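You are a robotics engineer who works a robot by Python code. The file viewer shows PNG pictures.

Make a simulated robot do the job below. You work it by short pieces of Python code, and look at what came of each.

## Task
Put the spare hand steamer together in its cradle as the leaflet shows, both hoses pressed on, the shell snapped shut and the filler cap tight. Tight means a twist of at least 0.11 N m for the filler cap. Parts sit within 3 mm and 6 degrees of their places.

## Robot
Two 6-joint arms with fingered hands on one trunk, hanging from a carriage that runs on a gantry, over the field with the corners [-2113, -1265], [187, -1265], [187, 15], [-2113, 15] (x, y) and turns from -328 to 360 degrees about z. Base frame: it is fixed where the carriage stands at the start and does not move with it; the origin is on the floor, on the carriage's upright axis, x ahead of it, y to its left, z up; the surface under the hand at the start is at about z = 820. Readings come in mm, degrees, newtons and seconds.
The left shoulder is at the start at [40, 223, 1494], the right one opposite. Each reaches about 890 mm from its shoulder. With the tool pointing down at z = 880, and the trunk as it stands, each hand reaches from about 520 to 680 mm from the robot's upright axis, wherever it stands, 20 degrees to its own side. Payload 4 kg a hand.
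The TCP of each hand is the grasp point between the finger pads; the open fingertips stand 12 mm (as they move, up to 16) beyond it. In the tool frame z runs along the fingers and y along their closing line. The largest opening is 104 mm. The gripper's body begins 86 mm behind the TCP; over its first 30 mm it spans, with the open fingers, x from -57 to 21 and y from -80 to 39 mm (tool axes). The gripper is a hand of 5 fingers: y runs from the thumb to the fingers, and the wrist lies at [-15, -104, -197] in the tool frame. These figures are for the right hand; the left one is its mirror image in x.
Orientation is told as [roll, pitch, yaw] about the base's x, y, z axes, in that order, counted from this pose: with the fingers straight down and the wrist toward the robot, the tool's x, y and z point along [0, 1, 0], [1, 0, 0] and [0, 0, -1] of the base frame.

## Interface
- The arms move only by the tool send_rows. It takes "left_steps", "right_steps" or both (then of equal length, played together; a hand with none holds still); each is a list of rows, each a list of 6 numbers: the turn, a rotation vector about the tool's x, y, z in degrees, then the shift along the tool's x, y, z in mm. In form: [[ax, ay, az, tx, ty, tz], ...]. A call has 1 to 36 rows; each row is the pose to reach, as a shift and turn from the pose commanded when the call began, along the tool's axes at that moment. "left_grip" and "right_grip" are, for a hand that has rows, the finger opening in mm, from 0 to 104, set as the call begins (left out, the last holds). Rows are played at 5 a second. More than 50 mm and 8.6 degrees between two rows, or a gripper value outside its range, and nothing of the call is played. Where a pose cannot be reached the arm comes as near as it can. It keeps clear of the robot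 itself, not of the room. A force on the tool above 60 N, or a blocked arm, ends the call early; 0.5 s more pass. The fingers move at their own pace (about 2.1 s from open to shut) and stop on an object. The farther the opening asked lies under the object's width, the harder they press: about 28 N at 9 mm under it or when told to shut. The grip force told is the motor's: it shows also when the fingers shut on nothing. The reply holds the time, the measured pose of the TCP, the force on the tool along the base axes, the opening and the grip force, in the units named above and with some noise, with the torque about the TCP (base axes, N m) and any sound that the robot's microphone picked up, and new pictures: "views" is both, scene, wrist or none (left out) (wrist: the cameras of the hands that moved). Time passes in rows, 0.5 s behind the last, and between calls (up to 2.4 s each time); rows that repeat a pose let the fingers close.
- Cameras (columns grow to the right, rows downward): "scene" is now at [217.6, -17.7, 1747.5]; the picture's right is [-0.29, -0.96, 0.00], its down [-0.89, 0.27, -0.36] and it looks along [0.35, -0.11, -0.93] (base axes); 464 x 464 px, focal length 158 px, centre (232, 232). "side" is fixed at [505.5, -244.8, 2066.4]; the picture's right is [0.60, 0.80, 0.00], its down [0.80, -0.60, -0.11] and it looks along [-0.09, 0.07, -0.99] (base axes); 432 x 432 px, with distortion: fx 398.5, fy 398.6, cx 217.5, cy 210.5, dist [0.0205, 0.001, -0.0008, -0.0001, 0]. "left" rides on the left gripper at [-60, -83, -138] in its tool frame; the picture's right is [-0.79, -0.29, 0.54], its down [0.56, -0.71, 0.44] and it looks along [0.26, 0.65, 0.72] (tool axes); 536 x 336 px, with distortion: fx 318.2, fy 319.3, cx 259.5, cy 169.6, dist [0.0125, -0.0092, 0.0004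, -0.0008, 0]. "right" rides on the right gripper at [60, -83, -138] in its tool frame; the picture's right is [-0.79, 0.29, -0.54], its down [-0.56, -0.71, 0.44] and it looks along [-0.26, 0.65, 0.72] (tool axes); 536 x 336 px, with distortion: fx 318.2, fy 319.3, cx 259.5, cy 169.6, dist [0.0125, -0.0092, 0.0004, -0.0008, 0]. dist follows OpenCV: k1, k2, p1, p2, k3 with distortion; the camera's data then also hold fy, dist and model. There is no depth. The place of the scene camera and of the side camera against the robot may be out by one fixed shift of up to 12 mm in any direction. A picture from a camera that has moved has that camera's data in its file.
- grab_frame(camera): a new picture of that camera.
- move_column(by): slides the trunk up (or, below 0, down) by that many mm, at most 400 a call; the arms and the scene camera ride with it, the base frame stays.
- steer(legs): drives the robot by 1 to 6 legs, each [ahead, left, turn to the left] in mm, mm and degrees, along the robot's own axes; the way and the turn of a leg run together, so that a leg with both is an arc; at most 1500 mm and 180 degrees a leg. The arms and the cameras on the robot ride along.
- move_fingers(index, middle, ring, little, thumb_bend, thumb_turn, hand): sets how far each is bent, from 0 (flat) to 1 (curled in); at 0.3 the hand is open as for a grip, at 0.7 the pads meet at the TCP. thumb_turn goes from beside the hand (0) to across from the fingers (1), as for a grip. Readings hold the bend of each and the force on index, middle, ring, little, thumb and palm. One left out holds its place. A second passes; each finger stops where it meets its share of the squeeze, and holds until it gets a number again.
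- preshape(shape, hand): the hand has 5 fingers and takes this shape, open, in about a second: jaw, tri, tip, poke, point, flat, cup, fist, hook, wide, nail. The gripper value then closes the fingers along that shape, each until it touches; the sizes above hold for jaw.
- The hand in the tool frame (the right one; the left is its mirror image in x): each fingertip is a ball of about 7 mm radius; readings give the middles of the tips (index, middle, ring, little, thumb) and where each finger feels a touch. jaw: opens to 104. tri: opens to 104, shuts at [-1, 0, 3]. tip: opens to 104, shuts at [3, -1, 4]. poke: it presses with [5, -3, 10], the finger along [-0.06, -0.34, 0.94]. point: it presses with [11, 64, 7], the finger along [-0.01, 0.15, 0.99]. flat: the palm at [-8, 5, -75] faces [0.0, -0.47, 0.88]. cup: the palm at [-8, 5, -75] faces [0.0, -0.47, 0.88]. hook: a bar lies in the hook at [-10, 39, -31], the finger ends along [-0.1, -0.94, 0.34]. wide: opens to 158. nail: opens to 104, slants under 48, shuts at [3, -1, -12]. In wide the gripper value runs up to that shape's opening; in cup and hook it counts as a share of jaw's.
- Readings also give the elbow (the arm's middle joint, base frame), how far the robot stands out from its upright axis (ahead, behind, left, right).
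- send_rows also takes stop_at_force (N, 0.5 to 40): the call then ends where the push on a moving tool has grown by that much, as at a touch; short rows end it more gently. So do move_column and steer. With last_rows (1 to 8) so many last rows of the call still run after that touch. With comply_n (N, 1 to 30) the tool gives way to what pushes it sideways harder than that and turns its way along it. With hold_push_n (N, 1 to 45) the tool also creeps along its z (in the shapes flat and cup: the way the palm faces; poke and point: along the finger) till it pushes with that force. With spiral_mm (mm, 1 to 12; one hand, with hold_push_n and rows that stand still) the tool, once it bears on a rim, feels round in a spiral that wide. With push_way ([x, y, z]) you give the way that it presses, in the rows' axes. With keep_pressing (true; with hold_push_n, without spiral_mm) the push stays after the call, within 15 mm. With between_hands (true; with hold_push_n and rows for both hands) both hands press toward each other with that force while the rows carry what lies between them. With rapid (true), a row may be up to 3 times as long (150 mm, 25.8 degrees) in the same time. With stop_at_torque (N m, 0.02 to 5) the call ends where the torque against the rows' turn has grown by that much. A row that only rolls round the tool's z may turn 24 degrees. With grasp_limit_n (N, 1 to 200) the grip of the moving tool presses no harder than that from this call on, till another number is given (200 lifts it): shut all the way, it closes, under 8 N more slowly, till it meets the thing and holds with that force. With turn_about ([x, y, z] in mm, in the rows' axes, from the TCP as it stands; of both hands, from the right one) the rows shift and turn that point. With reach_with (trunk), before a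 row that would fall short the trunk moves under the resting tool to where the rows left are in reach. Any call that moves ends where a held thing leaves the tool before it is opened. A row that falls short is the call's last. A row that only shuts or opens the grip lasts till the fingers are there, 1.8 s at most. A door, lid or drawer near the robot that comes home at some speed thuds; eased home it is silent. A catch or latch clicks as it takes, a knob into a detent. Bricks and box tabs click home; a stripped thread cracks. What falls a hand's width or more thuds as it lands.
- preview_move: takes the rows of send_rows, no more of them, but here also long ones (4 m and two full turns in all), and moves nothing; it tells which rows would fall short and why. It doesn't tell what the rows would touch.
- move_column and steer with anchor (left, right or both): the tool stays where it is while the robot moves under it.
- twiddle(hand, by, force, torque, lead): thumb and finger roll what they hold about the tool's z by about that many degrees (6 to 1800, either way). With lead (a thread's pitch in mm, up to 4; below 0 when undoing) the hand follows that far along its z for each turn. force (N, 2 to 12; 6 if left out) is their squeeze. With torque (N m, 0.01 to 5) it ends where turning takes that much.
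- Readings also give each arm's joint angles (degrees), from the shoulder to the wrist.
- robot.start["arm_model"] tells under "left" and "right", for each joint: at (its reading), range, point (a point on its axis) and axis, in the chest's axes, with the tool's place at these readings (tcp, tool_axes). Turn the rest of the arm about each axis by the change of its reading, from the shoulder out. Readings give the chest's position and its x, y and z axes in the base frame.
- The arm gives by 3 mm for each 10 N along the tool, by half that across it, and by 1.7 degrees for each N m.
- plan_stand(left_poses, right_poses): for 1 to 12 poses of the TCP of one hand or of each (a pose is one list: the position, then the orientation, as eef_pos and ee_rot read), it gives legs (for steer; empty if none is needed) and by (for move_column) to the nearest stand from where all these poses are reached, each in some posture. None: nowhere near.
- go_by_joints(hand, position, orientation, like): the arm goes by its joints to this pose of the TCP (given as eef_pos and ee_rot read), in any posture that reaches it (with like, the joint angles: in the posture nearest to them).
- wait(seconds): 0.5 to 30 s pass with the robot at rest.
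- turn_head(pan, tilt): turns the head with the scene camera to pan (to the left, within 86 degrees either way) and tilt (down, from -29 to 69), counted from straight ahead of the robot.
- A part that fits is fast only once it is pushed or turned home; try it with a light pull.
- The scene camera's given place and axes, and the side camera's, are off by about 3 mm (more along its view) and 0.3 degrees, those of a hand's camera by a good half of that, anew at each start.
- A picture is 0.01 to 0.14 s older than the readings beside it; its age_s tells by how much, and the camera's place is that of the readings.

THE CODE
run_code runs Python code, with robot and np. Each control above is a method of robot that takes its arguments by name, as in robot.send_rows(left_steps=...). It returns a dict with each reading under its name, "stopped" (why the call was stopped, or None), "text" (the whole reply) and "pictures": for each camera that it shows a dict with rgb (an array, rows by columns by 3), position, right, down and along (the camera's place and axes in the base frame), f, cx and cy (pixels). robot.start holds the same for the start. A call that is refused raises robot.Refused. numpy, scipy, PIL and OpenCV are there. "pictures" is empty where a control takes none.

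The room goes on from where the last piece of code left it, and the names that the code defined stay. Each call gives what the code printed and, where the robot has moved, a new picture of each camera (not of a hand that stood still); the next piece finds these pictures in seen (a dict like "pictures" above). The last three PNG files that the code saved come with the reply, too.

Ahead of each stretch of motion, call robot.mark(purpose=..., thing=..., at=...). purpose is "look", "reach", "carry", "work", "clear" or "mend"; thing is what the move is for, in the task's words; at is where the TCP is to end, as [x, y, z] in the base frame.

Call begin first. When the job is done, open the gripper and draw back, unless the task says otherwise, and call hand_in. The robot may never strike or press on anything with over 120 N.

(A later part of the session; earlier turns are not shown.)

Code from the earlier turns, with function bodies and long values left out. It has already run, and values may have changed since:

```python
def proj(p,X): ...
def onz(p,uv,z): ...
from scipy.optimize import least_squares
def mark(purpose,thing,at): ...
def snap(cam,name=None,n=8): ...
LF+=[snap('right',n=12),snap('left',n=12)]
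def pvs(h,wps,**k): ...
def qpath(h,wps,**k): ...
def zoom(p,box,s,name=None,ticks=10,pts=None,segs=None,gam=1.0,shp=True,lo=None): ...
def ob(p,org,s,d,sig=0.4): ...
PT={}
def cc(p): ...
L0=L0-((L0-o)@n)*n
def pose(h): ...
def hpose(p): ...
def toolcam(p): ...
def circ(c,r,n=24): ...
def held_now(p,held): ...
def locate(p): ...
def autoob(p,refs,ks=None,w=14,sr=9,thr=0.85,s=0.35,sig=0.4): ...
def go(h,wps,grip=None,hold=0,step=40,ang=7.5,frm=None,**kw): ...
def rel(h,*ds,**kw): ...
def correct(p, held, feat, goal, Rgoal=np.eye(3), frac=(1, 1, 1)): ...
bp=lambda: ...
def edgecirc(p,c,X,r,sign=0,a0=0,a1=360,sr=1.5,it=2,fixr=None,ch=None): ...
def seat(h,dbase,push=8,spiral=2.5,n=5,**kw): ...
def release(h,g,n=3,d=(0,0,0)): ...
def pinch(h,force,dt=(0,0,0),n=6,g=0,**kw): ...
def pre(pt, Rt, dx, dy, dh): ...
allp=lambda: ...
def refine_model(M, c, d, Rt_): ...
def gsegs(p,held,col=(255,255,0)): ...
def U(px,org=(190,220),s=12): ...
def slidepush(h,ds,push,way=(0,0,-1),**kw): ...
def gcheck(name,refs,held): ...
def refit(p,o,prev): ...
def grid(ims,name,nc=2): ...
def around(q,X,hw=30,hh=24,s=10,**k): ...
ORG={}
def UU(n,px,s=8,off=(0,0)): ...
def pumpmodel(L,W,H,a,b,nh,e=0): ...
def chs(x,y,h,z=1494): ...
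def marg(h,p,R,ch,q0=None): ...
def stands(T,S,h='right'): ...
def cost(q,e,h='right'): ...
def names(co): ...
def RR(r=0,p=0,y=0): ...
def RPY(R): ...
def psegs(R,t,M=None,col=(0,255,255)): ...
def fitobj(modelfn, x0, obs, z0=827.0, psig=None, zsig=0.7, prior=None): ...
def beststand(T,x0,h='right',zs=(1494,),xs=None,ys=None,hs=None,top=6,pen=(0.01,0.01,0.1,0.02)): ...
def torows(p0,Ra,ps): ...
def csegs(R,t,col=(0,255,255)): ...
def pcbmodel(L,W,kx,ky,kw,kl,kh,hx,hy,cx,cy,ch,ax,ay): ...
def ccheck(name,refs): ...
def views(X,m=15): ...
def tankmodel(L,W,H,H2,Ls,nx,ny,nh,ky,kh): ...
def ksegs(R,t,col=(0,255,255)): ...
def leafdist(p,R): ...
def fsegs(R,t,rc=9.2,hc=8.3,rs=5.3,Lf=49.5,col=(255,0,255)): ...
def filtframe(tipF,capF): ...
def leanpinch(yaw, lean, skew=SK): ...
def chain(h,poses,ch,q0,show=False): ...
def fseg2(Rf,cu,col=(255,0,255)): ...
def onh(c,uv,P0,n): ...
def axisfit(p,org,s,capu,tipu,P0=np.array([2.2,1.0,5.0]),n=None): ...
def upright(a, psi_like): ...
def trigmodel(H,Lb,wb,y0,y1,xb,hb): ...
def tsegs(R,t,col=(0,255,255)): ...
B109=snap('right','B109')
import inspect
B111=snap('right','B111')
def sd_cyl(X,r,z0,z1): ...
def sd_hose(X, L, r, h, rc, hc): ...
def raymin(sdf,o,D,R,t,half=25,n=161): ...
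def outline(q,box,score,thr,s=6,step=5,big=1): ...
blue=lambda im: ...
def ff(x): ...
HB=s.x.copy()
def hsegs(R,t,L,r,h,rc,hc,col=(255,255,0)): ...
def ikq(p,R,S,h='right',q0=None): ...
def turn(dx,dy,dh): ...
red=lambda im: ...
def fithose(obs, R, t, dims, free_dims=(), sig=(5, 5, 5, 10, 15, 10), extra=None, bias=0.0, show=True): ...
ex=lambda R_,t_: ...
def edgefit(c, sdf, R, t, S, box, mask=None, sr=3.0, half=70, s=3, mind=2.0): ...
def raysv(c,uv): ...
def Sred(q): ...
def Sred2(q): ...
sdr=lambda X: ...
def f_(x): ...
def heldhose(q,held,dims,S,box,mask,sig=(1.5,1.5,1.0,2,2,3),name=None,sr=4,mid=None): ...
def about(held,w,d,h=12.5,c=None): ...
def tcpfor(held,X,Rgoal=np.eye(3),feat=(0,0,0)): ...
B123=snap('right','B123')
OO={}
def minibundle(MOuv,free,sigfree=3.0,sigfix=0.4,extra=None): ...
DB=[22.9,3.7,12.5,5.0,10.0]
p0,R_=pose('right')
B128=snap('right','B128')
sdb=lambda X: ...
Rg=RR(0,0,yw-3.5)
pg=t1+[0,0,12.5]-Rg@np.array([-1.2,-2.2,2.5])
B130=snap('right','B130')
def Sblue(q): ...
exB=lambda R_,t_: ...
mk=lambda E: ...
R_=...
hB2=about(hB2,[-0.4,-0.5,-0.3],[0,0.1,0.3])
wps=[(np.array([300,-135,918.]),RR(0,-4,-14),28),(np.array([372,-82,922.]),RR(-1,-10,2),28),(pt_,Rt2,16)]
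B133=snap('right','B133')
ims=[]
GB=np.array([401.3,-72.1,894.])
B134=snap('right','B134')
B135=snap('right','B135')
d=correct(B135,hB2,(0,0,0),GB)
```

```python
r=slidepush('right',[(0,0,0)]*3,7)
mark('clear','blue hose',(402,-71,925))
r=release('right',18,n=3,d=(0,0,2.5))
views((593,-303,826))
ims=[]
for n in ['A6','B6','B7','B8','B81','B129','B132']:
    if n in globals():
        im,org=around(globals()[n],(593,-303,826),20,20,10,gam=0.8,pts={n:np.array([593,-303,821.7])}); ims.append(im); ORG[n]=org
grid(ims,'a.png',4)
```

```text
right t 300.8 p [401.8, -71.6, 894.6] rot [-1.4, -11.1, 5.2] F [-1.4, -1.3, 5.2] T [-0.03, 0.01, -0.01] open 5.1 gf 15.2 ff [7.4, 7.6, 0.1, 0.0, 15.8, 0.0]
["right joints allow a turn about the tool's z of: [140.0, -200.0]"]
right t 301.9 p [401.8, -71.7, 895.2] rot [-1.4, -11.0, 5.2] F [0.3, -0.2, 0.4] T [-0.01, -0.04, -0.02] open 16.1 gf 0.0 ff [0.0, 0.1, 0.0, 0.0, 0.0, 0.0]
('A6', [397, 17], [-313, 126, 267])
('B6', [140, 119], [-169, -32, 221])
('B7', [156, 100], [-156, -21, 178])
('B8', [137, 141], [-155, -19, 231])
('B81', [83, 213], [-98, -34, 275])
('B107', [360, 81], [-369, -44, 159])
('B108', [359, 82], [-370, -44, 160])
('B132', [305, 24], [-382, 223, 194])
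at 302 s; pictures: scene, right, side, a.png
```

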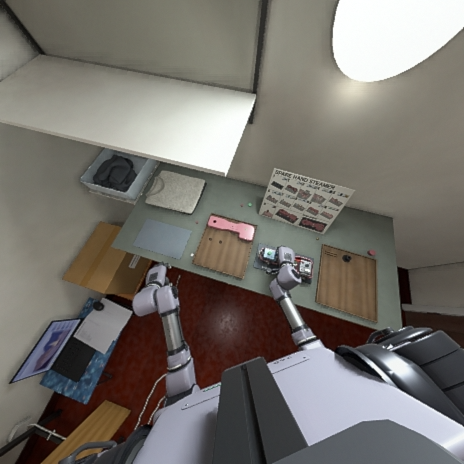

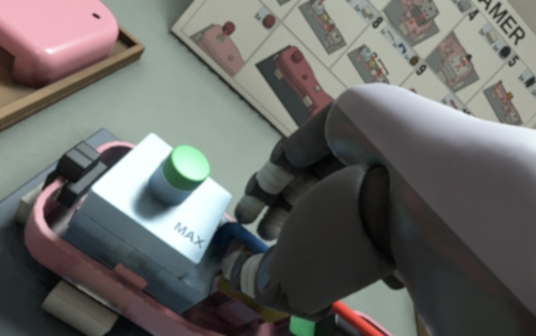

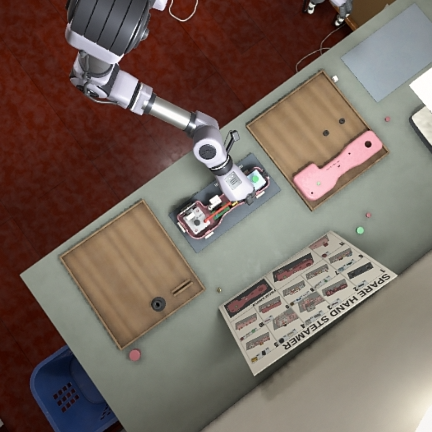

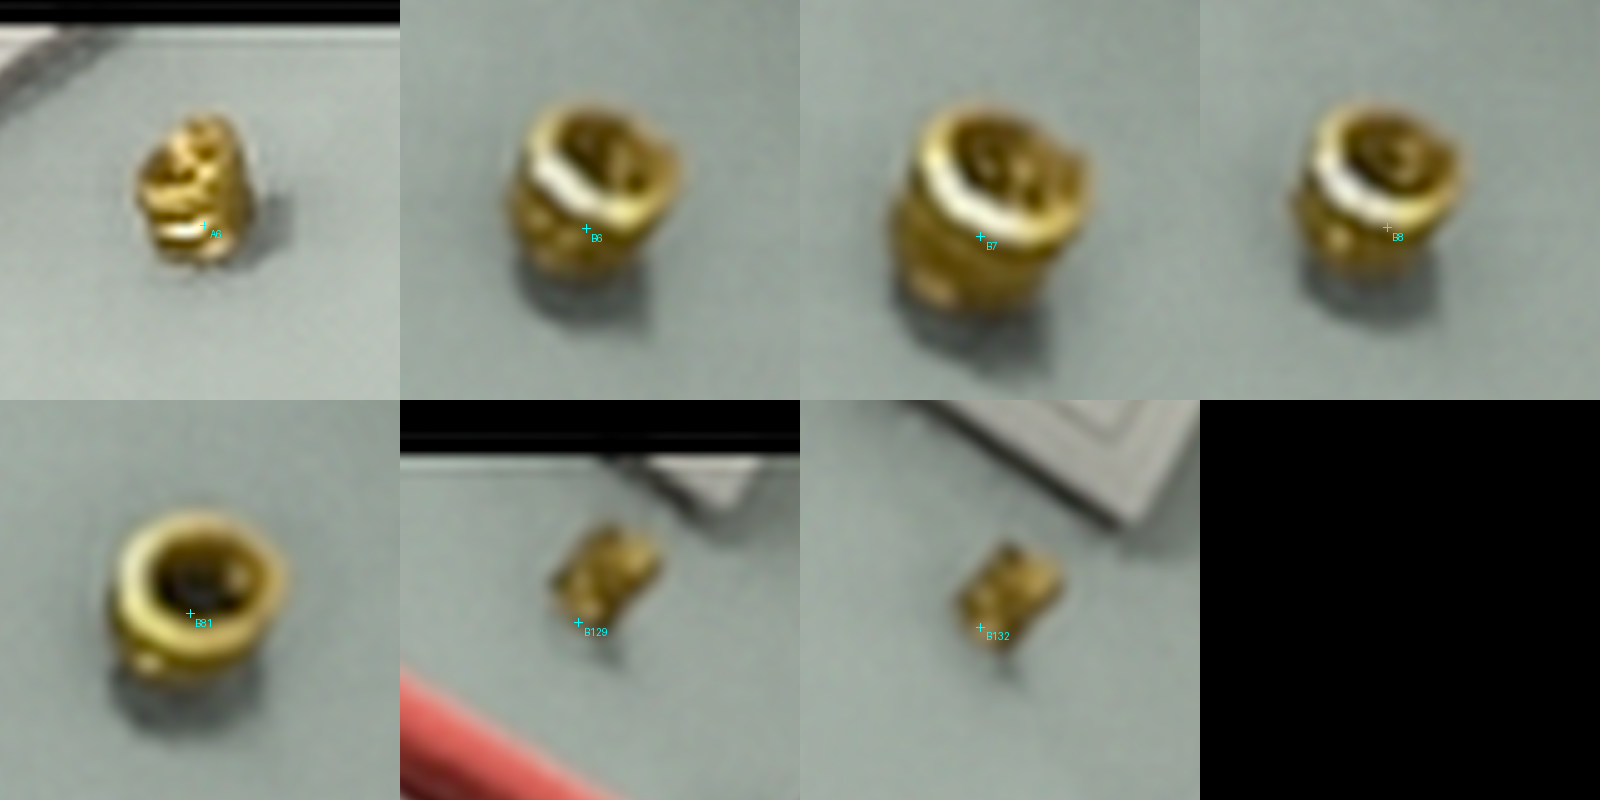

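```python
gold=lambda im:(im[...,0]-im[...,2])
obss=[]
for n in ['A6','B6','B7','B8','B81','B129','B132']:
    q=globals()[n]; o=ORG[n]; uv=outline(q,(o[0]+6,o[1]+6,o[0]+36,o[1]+36),gold,24,step=4); obss.append((q,uv,raysv(cc(q),uv)))
def ff(x):
    out=[]
    for i,(q,uv,D) in enumerate(obss):
        t=np.array([x[0],x[1],821.7])+x[5+3*i:8+3*i]
        out.append((raymin(lambda X:sd_cyl(X,x[2]-1,1,x[3]-1)-1,cc(q)['position'],D,np.eye(3),t+[0,0,0],half=20)-x[4]*np.linalg.norm(cc(q)['position']-t)/318)/0.5)
    out.append(x[5:]/1.0); out.append([x[4]/0.3]); return np.concatenate(out)
s=least_squares(ff,np.r_[593,-303,6,11,0.01,np.zeros(21)+.01],loss='soft_l1'); print(s.x[:5].round(2),s.x[5:].round(1))
SP=s.x[:4]
ims=[]
for i in (6,1):
    q=LF[i]
    u=proj(q,L0+np.array([0]*3)); 
ims=[zoom(LF[6],(315,150,455,250),8,gam=1.1),zoom(LF[1],(0,215,145,315),8,gam=1.1)]
grid(ims,'a.png',1)
```

```text
[ 592.27 -302.33    5.99   11.11   -0.31] [-0.9  0.   0.7  0.2  0.2 -0.  -0.3 -0.4 -1.4  0.   1.3 -0.4 -0.2 -0.8  0.8  1.3  0.5  1.4  0.2 -0.5  0.6]
at 302 s; pictures: a.png
```

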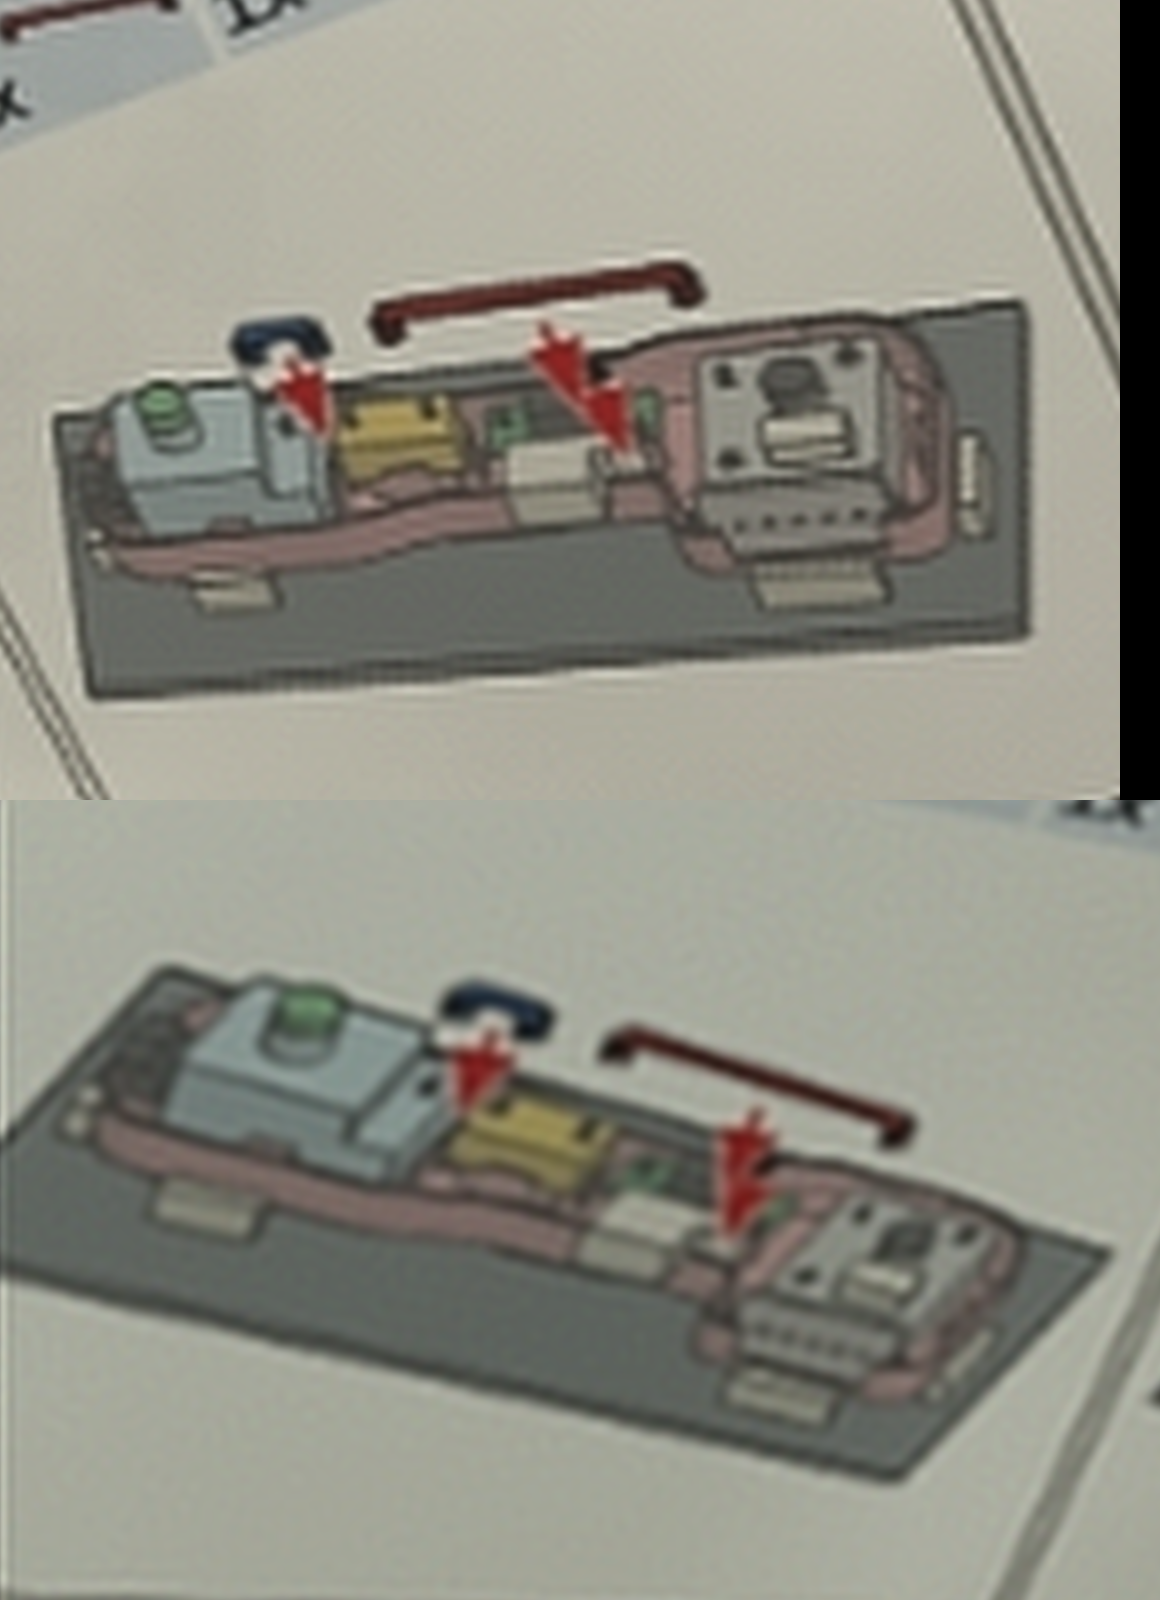

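```python
Rg=RR(0,0,10); pg=np.array([592.3,-302.3,833.3])-Rg@np.array([-1.5,1.5,0]); print(pg,leafdist(pg,Rg))
p0,R_=pose('right')
wps=[(p0+[0,0,26],R_,16),(np.array([470,-150,925.]),RR(0,-5,8)),(pg+[-22,12,60],Rg),(pg+[0,0,24],Rg,22)]
print(pvs('right',wps)); qpath('right',wps,step=80,ang=15)
mark('reach','spring',pg)
r=go('right',wps[:1]); B136=snap('right','B136')
r=go('right',wps[1:],grip=26,hold=1)
B137=snap('right','B137')
def cylsegs(t,r,h,R=np.eye(3),col=(255,255,0)): return [([R@np.array(q)+t for q in circ([0,0,z],r)],col) for z in (0,h)]
zoom(cc(B136),(100,150,330,336),5,'a.png',gam=0.75)
zoom(cc(B137),(170,170,320,320),6,'b.png',segs=cylsegs(np.array([592.3,-302.3,821.7]),6,11.1))
```

```text
Traceback (most recent call last):
  File "code256", line 1, in <module>
    Rg=RR(0,0,10); pg=np.array([592.3,-302.3,833.3])-Rg@np.array([-1.5,1.5,0]); print(pg,leafdist(pg,Rg))
                                                                                         ~~~~~~~~^^^^^^^
  File "code160", line 10, in leafdist
    for c,rad in HB:
        ^^^^^
TypeError: cannot unpack non-iterable numpy.float64 object
at 302 s; pictures: none, as the robot has not moved
```

```python
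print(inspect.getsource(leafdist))
import types
mine={'GR','RG','GB','DR','DB','SP','KS','MO','E','S','X','A_','FT','R1','R2','t1','t2','T','ex','red','blue','gold','about','mk','HB','OO','Pp','Cs','s','x','o','a','b','d','g','r','ff','f_','held','tc','R9','t9','Rg','pg','dS','pp','Rp','edge','sel','ties','c8','c9','pl','Rn','tn','Rf','tf','c0','feats','i','q','n','k','u','dm','yw','ax','dt','z1'}
import dis
for n_,f in list(globals().items()):
    if isinstance(f,types.FunctionType) and f.__code__.co_filename.startswith('code') and int(f.__code__.co_filename[4:])<205:
        def names(c):
            out={i.argval for i in dis.get_instructions(c) if i.opname=='LOAD_GLOBAL'}
            for k_ in c.co_consts:
                if isinstance(k_,types.CodeType): out|=names(k_)
            return out
        z=names(f.__code__)&mine
        if z: print(n_,z)
```

```text
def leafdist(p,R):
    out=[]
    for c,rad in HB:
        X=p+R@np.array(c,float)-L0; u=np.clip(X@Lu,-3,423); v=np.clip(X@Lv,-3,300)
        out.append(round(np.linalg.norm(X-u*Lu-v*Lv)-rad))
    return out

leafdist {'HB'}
at 302 s; pictures: none, as the robot has not moved
```

```python
HBfit=HB
HB=[((0,20,3),10),((0,42,-28),13),((-10,48,-70),18),((-18,-20,-100),58),((-42,25,-45),18),((60,-83,-138),28),((-15,-104,-197),45)]
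Rg=RR(0,0,10); pg=np.array([592.3,-302.3,833.3])-Rg@np.array([-1.5,1.5,0]); print(pg,leafdist(pg,Rg))
p0,R_=pose('right')
wps=[(p0+[0,0,26],R_,16),(np.array([470,-150,925.]),RR(0,-5,8)),(pg+[-22,12,60],Rg),(pg+[0,0,24],Rg,22)]
t_=pvs('right',wps); print(t_); qpath('right',wps,step=80,ang=15)
assert 'every row' in t_ and min(leafdist(pg,Rg))>10
mark('reach','spring',pg)
r=go('right',wps[:1]); B136=snap('right','B136')
r=go('right',wps[1:],grip=26,hold=1)
B137=snap('right','B137')
def cylsegs(t,r,h,R=np.eye(3),col=(255,255,0)): return [([R@np.array(q)+t for q in circ([0,0,z],r)],col) for z in (0,h)]
zoom(cc(B136),(100,150,330,336),5,'a.png',gam=0.75)
zoom(cc(B137),(170,170,320,320),6,'b.png',segs=cylsegs(np.array([592.3,-302.3,821.7]),6,11.1))
```

```text
[ 590.56 -301.08  833.3 ] [10, 4, 13, 44, 14, 161, 177]
every row is in reach
   [402. -71. 909.] [-28.  -2.  98. -44. -33.  56.] 0.0
   [402. -71. 922.] [-29.  -2. 102. -42. -35.  53.] 0.0
   [ 436. -111.  923.] [-28.   9. 103. -26. -39.  49.] 0.0
   [ 470. -150.  925.] [-27.  20. 102. -12. -41.  47.] 0.0
   [ 503. -196.  914.] [-26.  29.  96.  -3. -36.  48.] 0.0
   [ 536. -243.  904.] [-24.  36.  88.   8. -32.  43.] 0.0
   [ 569. -289.  893.] [-19.  40.  79.  23. -28.  30.] 0.0
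   [ 580. -295.  875.] [-14.  38.  72.  27. -26.  23.] 0.0
   [ 591. -301.  857.] [ -9.  37.  64.  33. -24.  14.] 0.0
Traceback (most recent call last):
  File "code258", line 7, in <module>
    assert 'every row' in t_ and min(leafdist(pg,Rg))>10
           ^^^^^^^^^^^^^^^^^^^^^^^^^^^^^^^^^^^^^^^^^^^^^
AssertionError
at 302 s; pictures: scene, side
```

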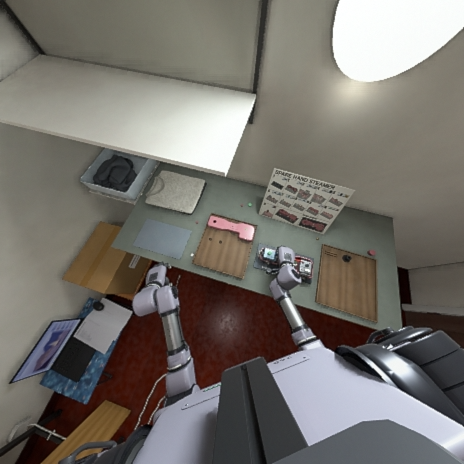

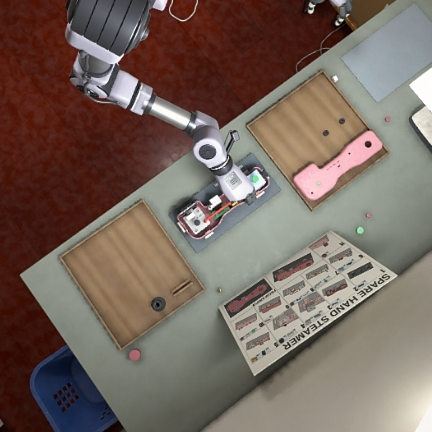

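```python
tc=toolcam(B130)
def onx(c,uv,x):
    D=raysv(c,[uv])[0]; return c['position']+D*(x-c['position'][0])/D[0]
pts={'tip':(249,200),'dip':(261,179),'mid':(272,168),'pip':(287,147),'prox':(312,135),'back_dip':(249,170),'back_pip':(277,136),'back_prox':(325,103),'back_mcp':(348,87)}
for k,u in pts.items(): print(k,onx(tc,u,9).round(1))
zoom(tc,(220,70,400,240),6,'a.png',pts={k:np.array(u,float) for k,u in pts.items()},gam=0.7)
```

```text
tip [ 9.  17.4 -4.2]
dip [ 9.  30.2 -9.4]
mid [  9.   33.1 -18.9]
pip [  9.   43.5 -28.4]
prox [  9.   35.6 -51.2]
back_dip [ 9.  53.8 17.7]
back_pip [ 9.  69.2 -7.8]
back_prox [  9.   58.4 -54.9]
back_mcp [  9.   54.8 -71.4]
at 302 s; pictures: a.png
```

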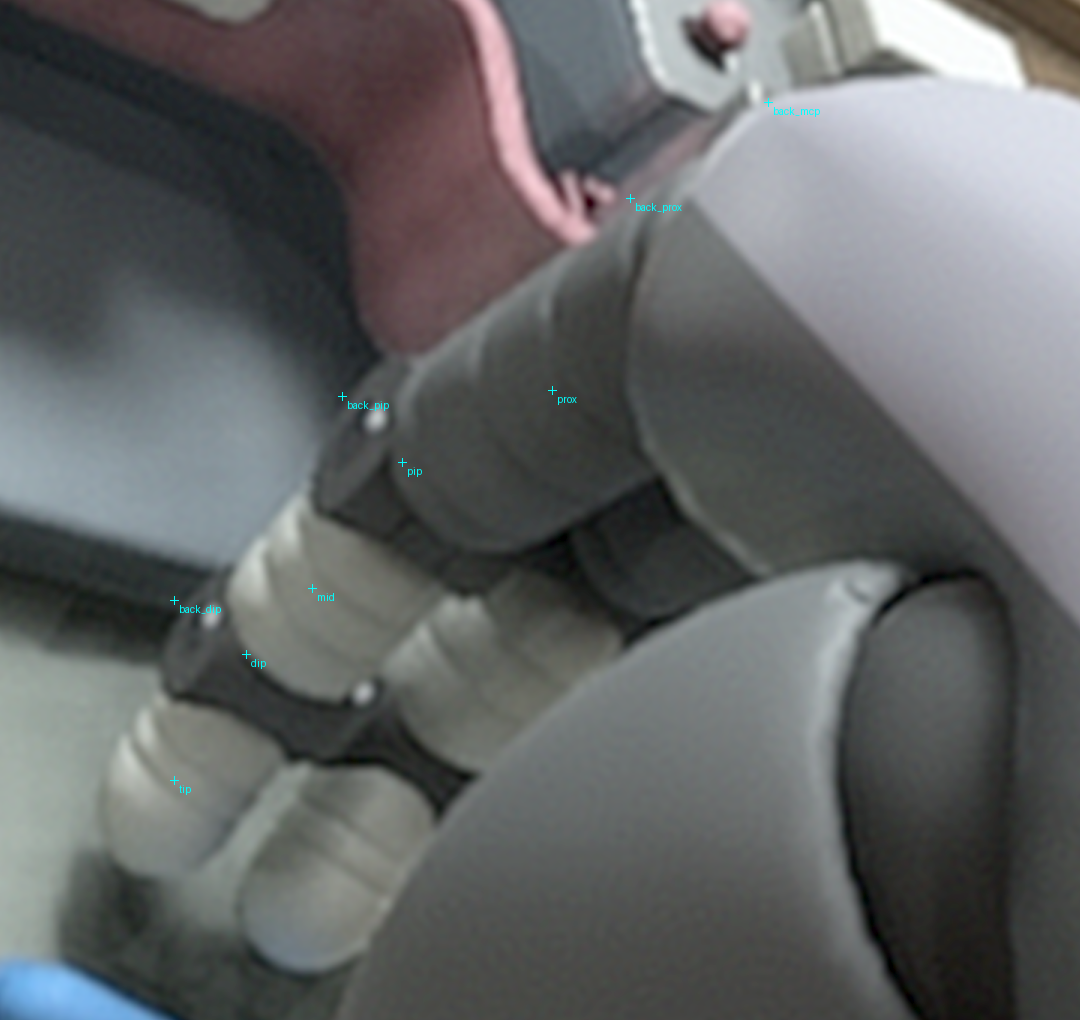

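```python
HB=[((6,18,3),8),((8,29,-13),9),((8,37,-35),10),((-10,38,-35),10),((-10,28,-75),14),((-18,-20,-100),58),((-42,25,-45),16),((60,-83,-138),28),((-15,-104,-197),45)]
Rg=RR(0,0,2); pg=np.array([592.3,-302.3,833.3])-Rg@np.array([-1.5,1.0,0]); print(pg,leafdist(pg,Rg))
p0,R_=pose('right')
wps=[(p0+[0,0,26],R_,16),(np.array([470,-150,925.]),RR(0,-5,4)),(pg+[-22,12,60],Rg),(pg+[-1,0,22],Rg,22)]
mark('reach','spring',pg)
r=go('right',wps[:1]); B136=snap('right','B136')
r=go('right',wps[1:],grip=22,hold=1)
B137=snap('right','B137')
def cylsegs(t,r,h,R=np.eye(3),col=(255,255,0)): return [([R@np.array(q)+t for q in circ([0,0,z],r)],col) for z in (0,h)]
zoom(cc(B136),(100,150,330,336),5,'a.png',gam=0.75)
zoom(cc(B137),(170,170,320,320),6,'b.png',segs=cylsegs(np.array([592.3,-302.3,821.7]),6,11.1))
```

```text
[ 591.25 -300.84  833.3 ] [14, 11, 14, 12, 36, 46, 20, 155, 180]
right t 302.9 p [403.0, -70.1, 919.4] rot [-1.4, -11.0, 5.2] F [-0.2, -0.8, 0.8] T [0.02, 0.0, -0.03] open 19.8 gf 0.1 ff [0.0, 0.0, 0.0, 0.0, 0.0, 0.0]
right t 305.7 p [591.7, -300.2, 857.7] rot [-0.2, -0.4, 2.3] F [0.5, 0.6, 0.1] T [0.0, 0.0, 0.0] open 23.9 gf 0.1 ff [0.0, 0.0, 0.0, 0.0, 0.0, 0.0]
at 306 s; pictures: scene, right, side, a.png, b.png
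```

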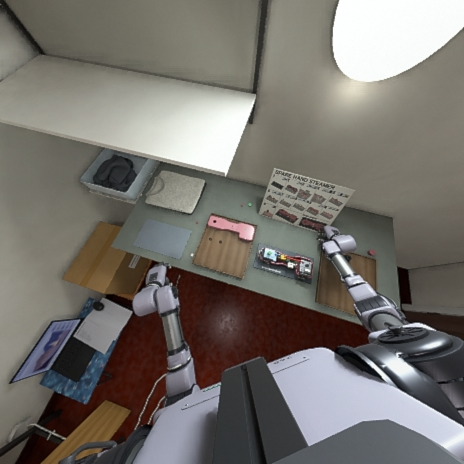

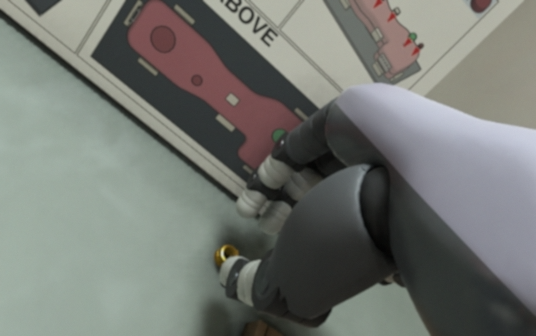

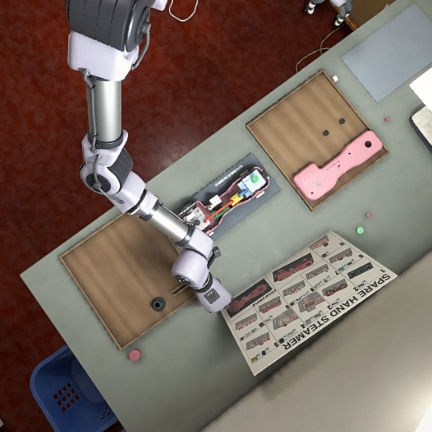

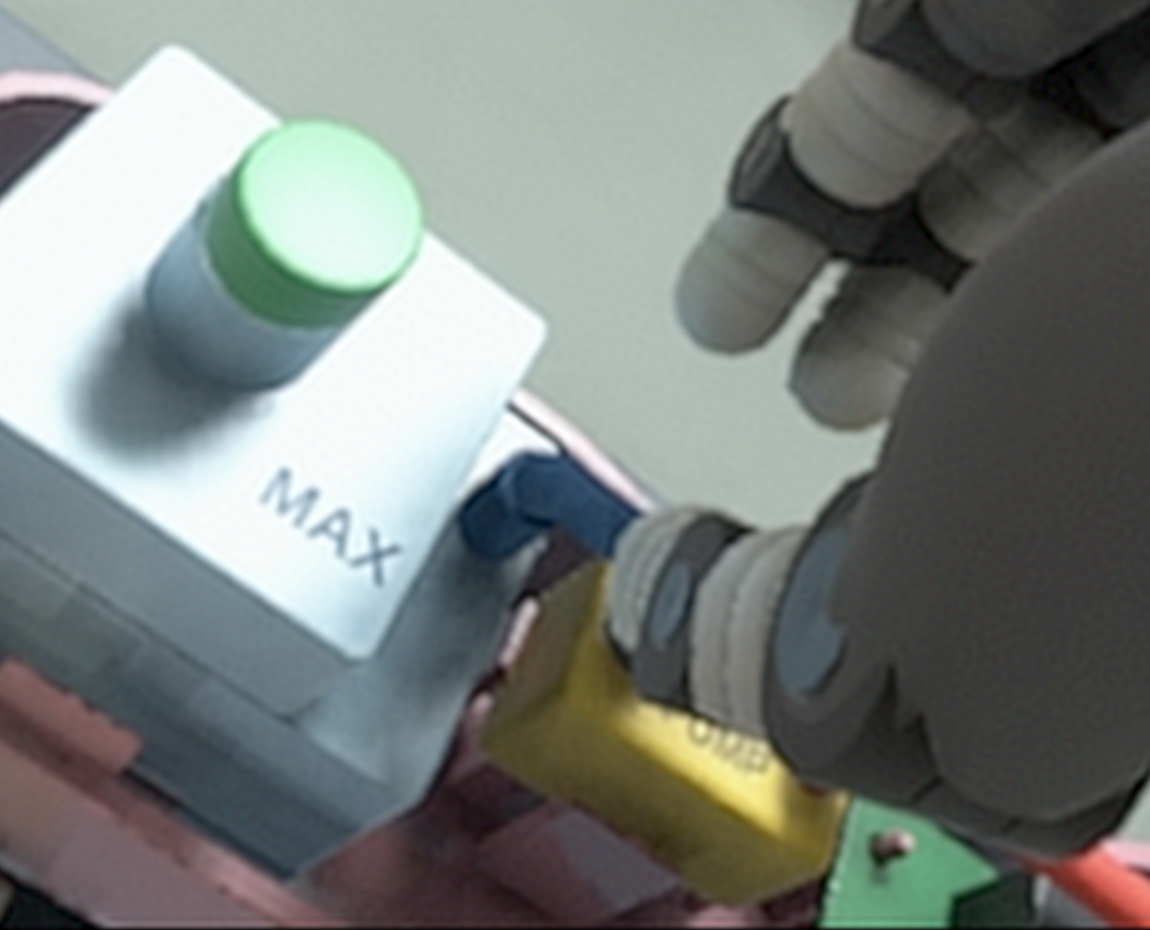

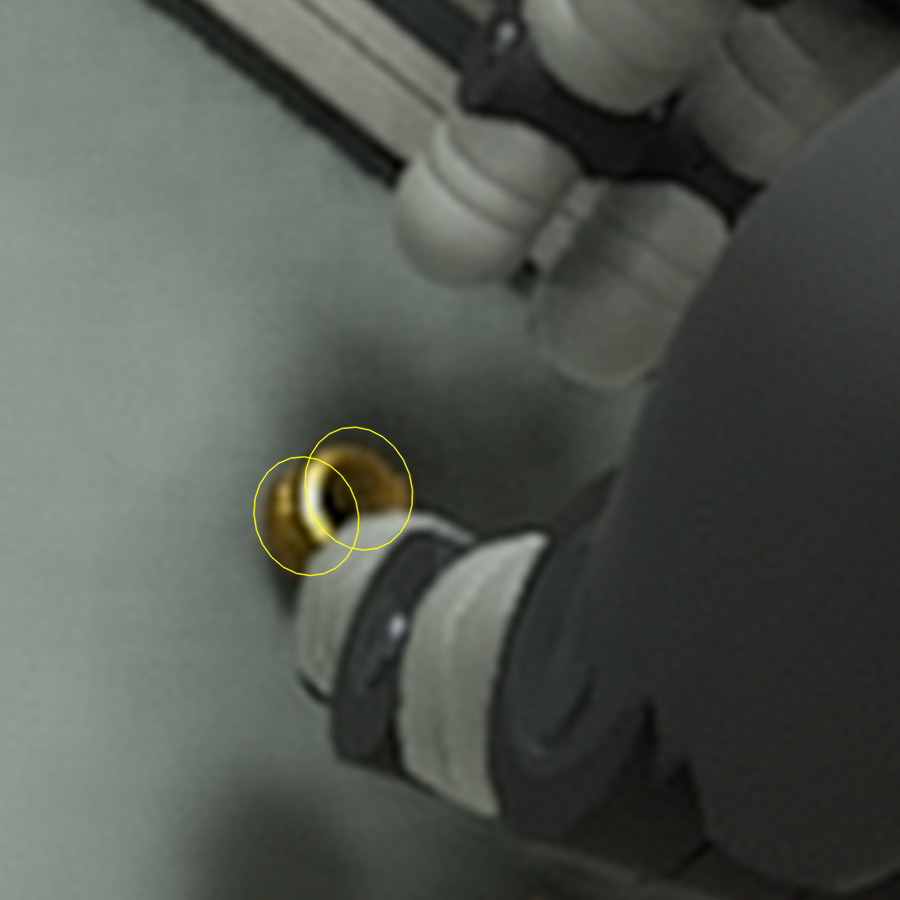

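```python
c=cc(B137); Xs=onz(c,np.array([170,170])+np.array([358,502])/6,832.8); t9,R9=hpose(B137); print(Xs,t9,pose('right')[0])
tg=np.r_[Xs[:2],833.4]-R9@np.array([-1.3,0.8,0]); d=tg-(t9+[0,0,pose('right')[0][2]-t9[2]]); print(d)
r=rel('right',d+[0,0,9],step=14)
r=rel('right',(0,0,-9),step=3,stop_at_force=2)
B138=snap('right','B138'); print(hpose(B138)[0],r['right_fingertips'])
zoom(cc(B138),(190,180,310,300),8,'b.png',segs=cylsegs(np.r_[Xs[:2],821.7],6,11.1),gam=0.8)
```

```text
[ 590.93 -302.81  832.8 ] [ 591.73 -299.52  857.86] [ 591.71 -299.86  857.78]
[ -1.65  -2.03 -24.39]
right t 306.4 p [590.1, -302.8, 839.4] rot [-0.3, -0.4, 2.2] F [-0.5, 0.1, 0.4] T [-0.02, 0.01, 0.0] open 23.9 gf 0.0 ff [0.0, 0.1, 0.1, 0.1, 0.1, 0.1]
STOPPED: stopped in row 3 (right hand): the force on the tool changed by as much as was asked; the commanded pose now l
right t 307.9 p [590.8, -302.0, 832.5] rot [-0.3, -0.3, 2.3] F [-1.3, 0.2, 2.6] T [-0.03, 0.07, -0.01] open 21.1 gf 0.1 ff [0.1, 0.1, 0.0, 0.0, 2.6, 0.1]
[ 592.1  -302.31  833.98] [[6.9, 17.9, 4.2], [-9.8, 18.3, 4.5], [-26.2, -6.7, -55.5], [-42.6, -9.7, -62.6], [-0.1, -18.4, 4.3]]
at 308 s; pictures: scene, right, side, b.png
```

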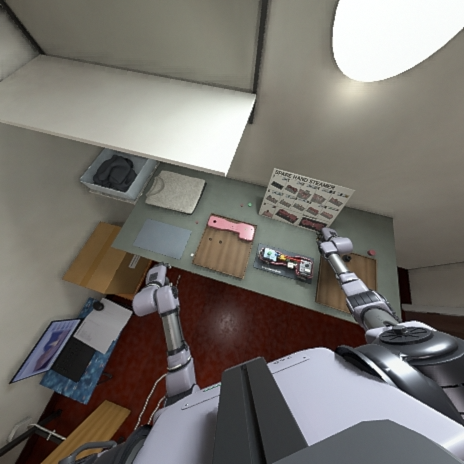

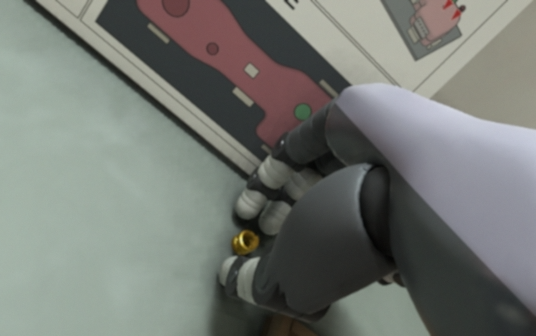

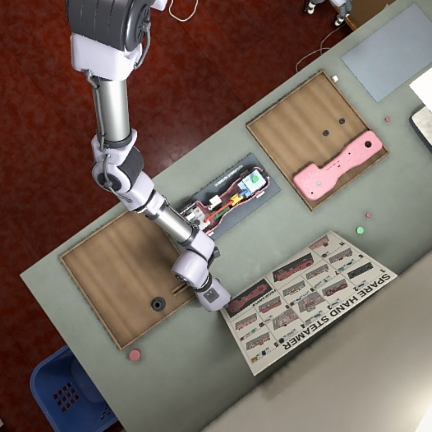

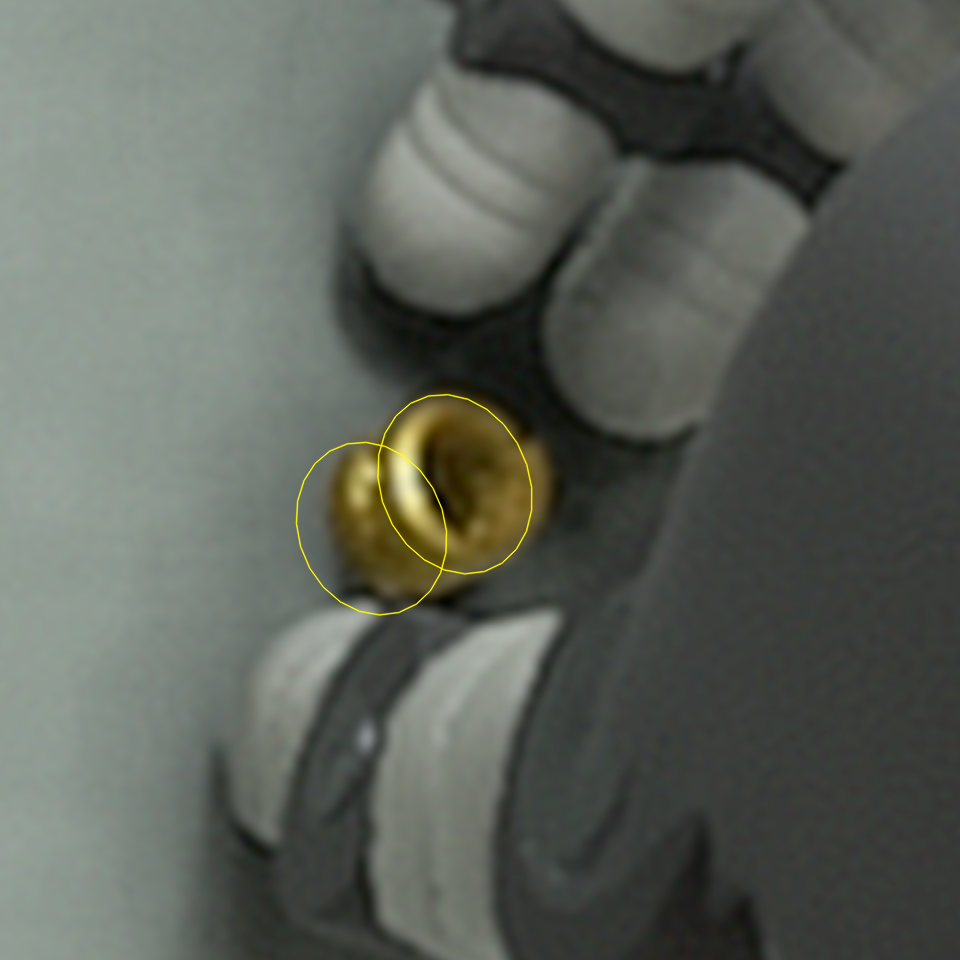

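```python
tc=toolcam(B138)
def onzt(c,uv,z):
    D=raysv(c,[uv])[0]; return c['position']+D*(z-c['position'][2])/D[2]
Xt=onzt(tc,np.array([190,180])+np.array([468,485])/8,1.0); print(Xt)
dt=np.array([np.clip(Xt[0]+1.3,-1.5,1.5),np.clip(Xt[1]-0.8,-1.5,1.5),-1.2]); print(dt)
r=pinch('right',9,dt=dt,n=7); print(r['right_touch'])
B139=snap('right','B139')
zoom(toolcam(B139),(190,180,310,300),8,'b.png',gam=0.8)
```

```text
[-1.27 -0.98  1.  ]
[ 0.03 -1.5  -1.2 ]
right t 309.8 p [590.6, -302.3, 831.9] rot [-0.3, -0.5, 2.3] F [0.2, -0.4, -0.3] T [0.0, 0.03, 0.0] open 4.6 gf 9.0 ff [4.5, 3.8, 0.1, 0.0, 7.1, 0.0]
  tips [[6.3, 10.2, 4.4], [-10.1, 7.6, 4.3], [-25.3, -6.8, -61.3], [-42.3, -8.6, -67.4], [-0.2, -7.8, 1.8]]
[[3.3, 6.3, 4.1], [-6.1, 3.7, 3.8], None, None, [-1.2, -2.7, 3.3]]
at 310 s; pictures: scene, right, side, b.png
```

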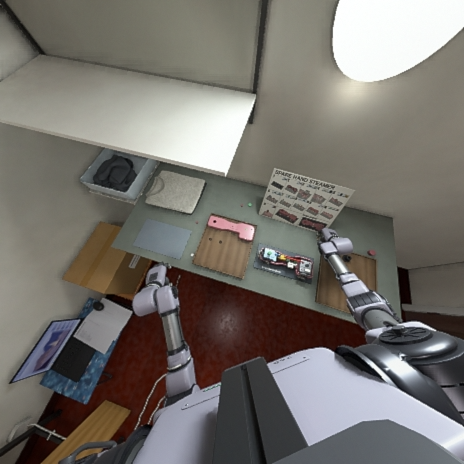

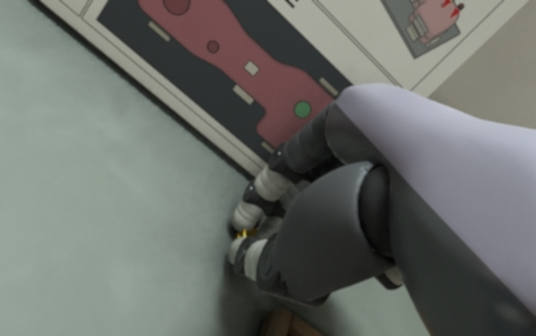

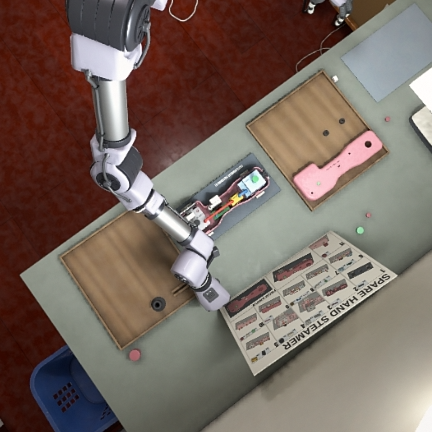

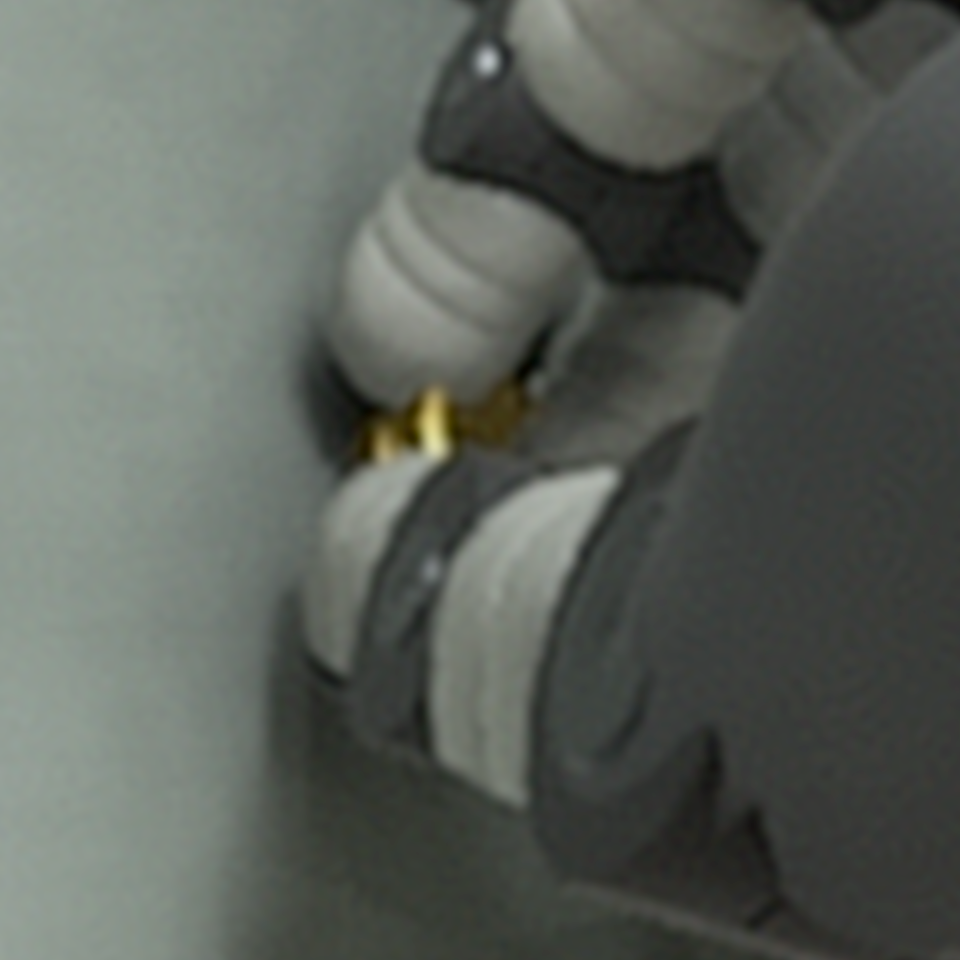

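```python
mark('carry','spring',(376,-175,897))
r=rel('right',(0,0,8),(-8,3,35),step=14,hold=1); print(r['right_fingertips'],r['right_touch'])
B140=snap('right','B140',n=12)
a,b=[zoom(toolcam(q),(215,205,285,275),8,gam=0.8,segs=cylsegs(np.array([-0.8,2.5,1.2]),6,11.1)) for q in (B139,B140)]; grid([a,b],'a.png')
```

```text
right t 311.0 p [581.8, -298.9, 868.4] rot [-0.4, -0.4, 2.2] F [-1.3, 1.6, 0.1] T [-0.01, 0.0, 0.02] open 4.6 gf 8.7 ff [4.5, 3.9, 0.1, 0.1, 7.2, 0.0]
[[6.3, 10.2, 4.4], [-10.1, 7.6, 4.3], [-27.0, -4.8, -65.8], [-43.9, -7.0, -71.2], [-0.2, -7.8, 1.8]] [[2.7, 6.0, 4.3], [-4.9, 4.1, 4.3], None, None, [-0.4, -2.4, 2.9]]
at 311 s; pictures: scene, right, side, a.png
```

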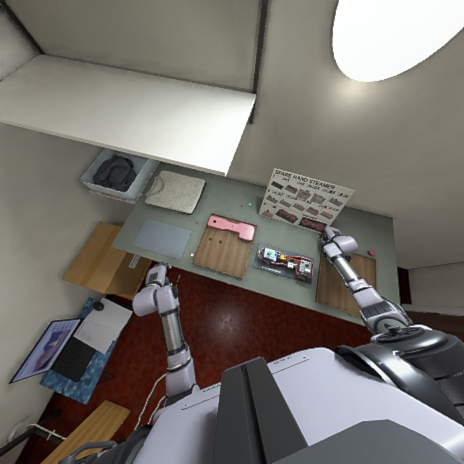

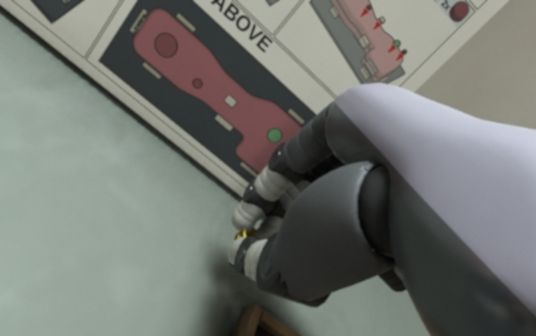

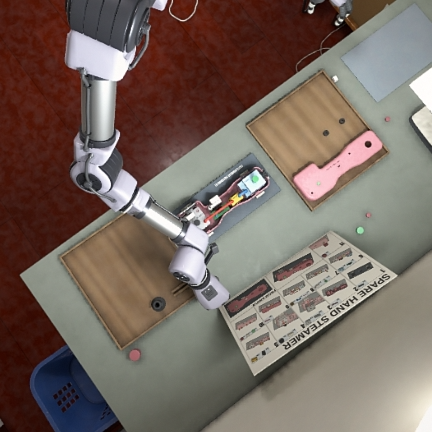

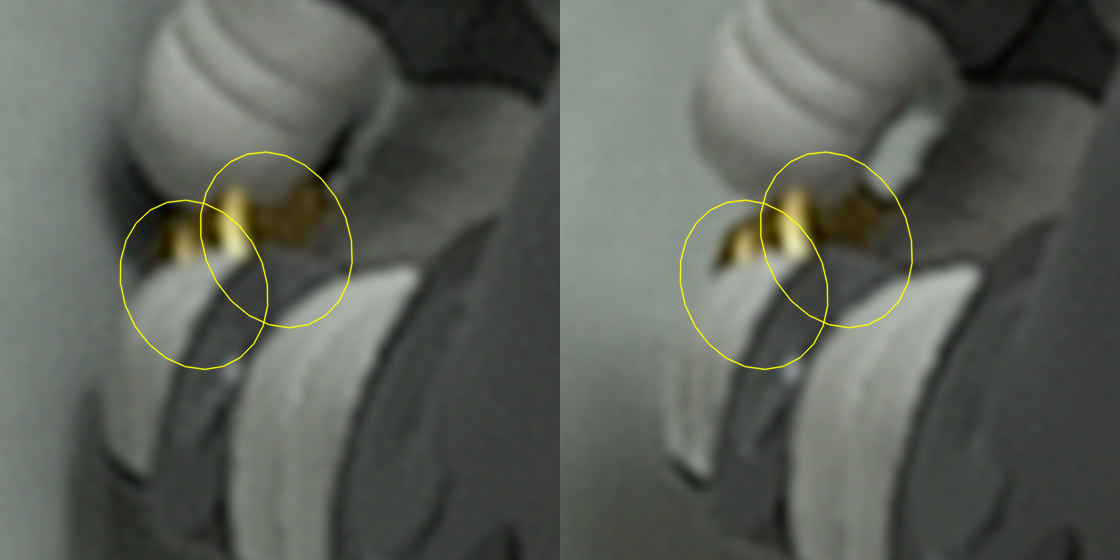

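```python
hS=(RR(0,0,0).T,np.array([-0.9,2.8,11.8]))
pt_,Rt2=tcpfor(hS,(378.0,-175.7,903)); print(pt_)
wps=[(np.array([520,-262,918.]),RR(0,0,1),28),(np.array([395,-183,924.]),Rt2,30),(pt_,Rt2,14)]
r=go('right',wps,hold=1)
B141=snap('right','B141')
autoob(B141,[B109,B111,B123,B128],ks=['p_blu','c_pa','c_n1','c_n2','k_nip'],thr=0.8)
d=correct(B141,hS,(0,0,0),(377.3,-175.7,886))
Rn,tn=held_now(B141,hS)
zoom(cc(B141),(60,120,300,320),5,'a.png',segs=cylsegs(tn,6,11.1)+tsegs(np.eye(3),np.array([377.3,-175.7,860.5]))+[([PT['c_piv']+[0,0,z] for z in (-12,18)],(255,0,255))],pts={k:PT[k] for k in ['c_n1','c_n2','c_pa','c_pb','c_piv']},gam=0.85)
```

```text
[ 375.2 -174.8  914.8]
right t 313.6 p [375.3, -174.6, 916.7] rot [-0.1, 0.4, 0.0] F [0.3, -0.4, 0.5] T [0.02, 0.03, -0.01] open 4.7 gf 9.1 ff [5.1, 4.0, 0.0, 0.0, 7.6, 0.0]
matched ['c_pa']
part point [ 377.08 -175.27  906.19] turn [-0.1  -0.2  -0.11] shift [  0.18  -0.41 -20.2 ]
at 314 s; pictures: scene, right, side, a.png
```

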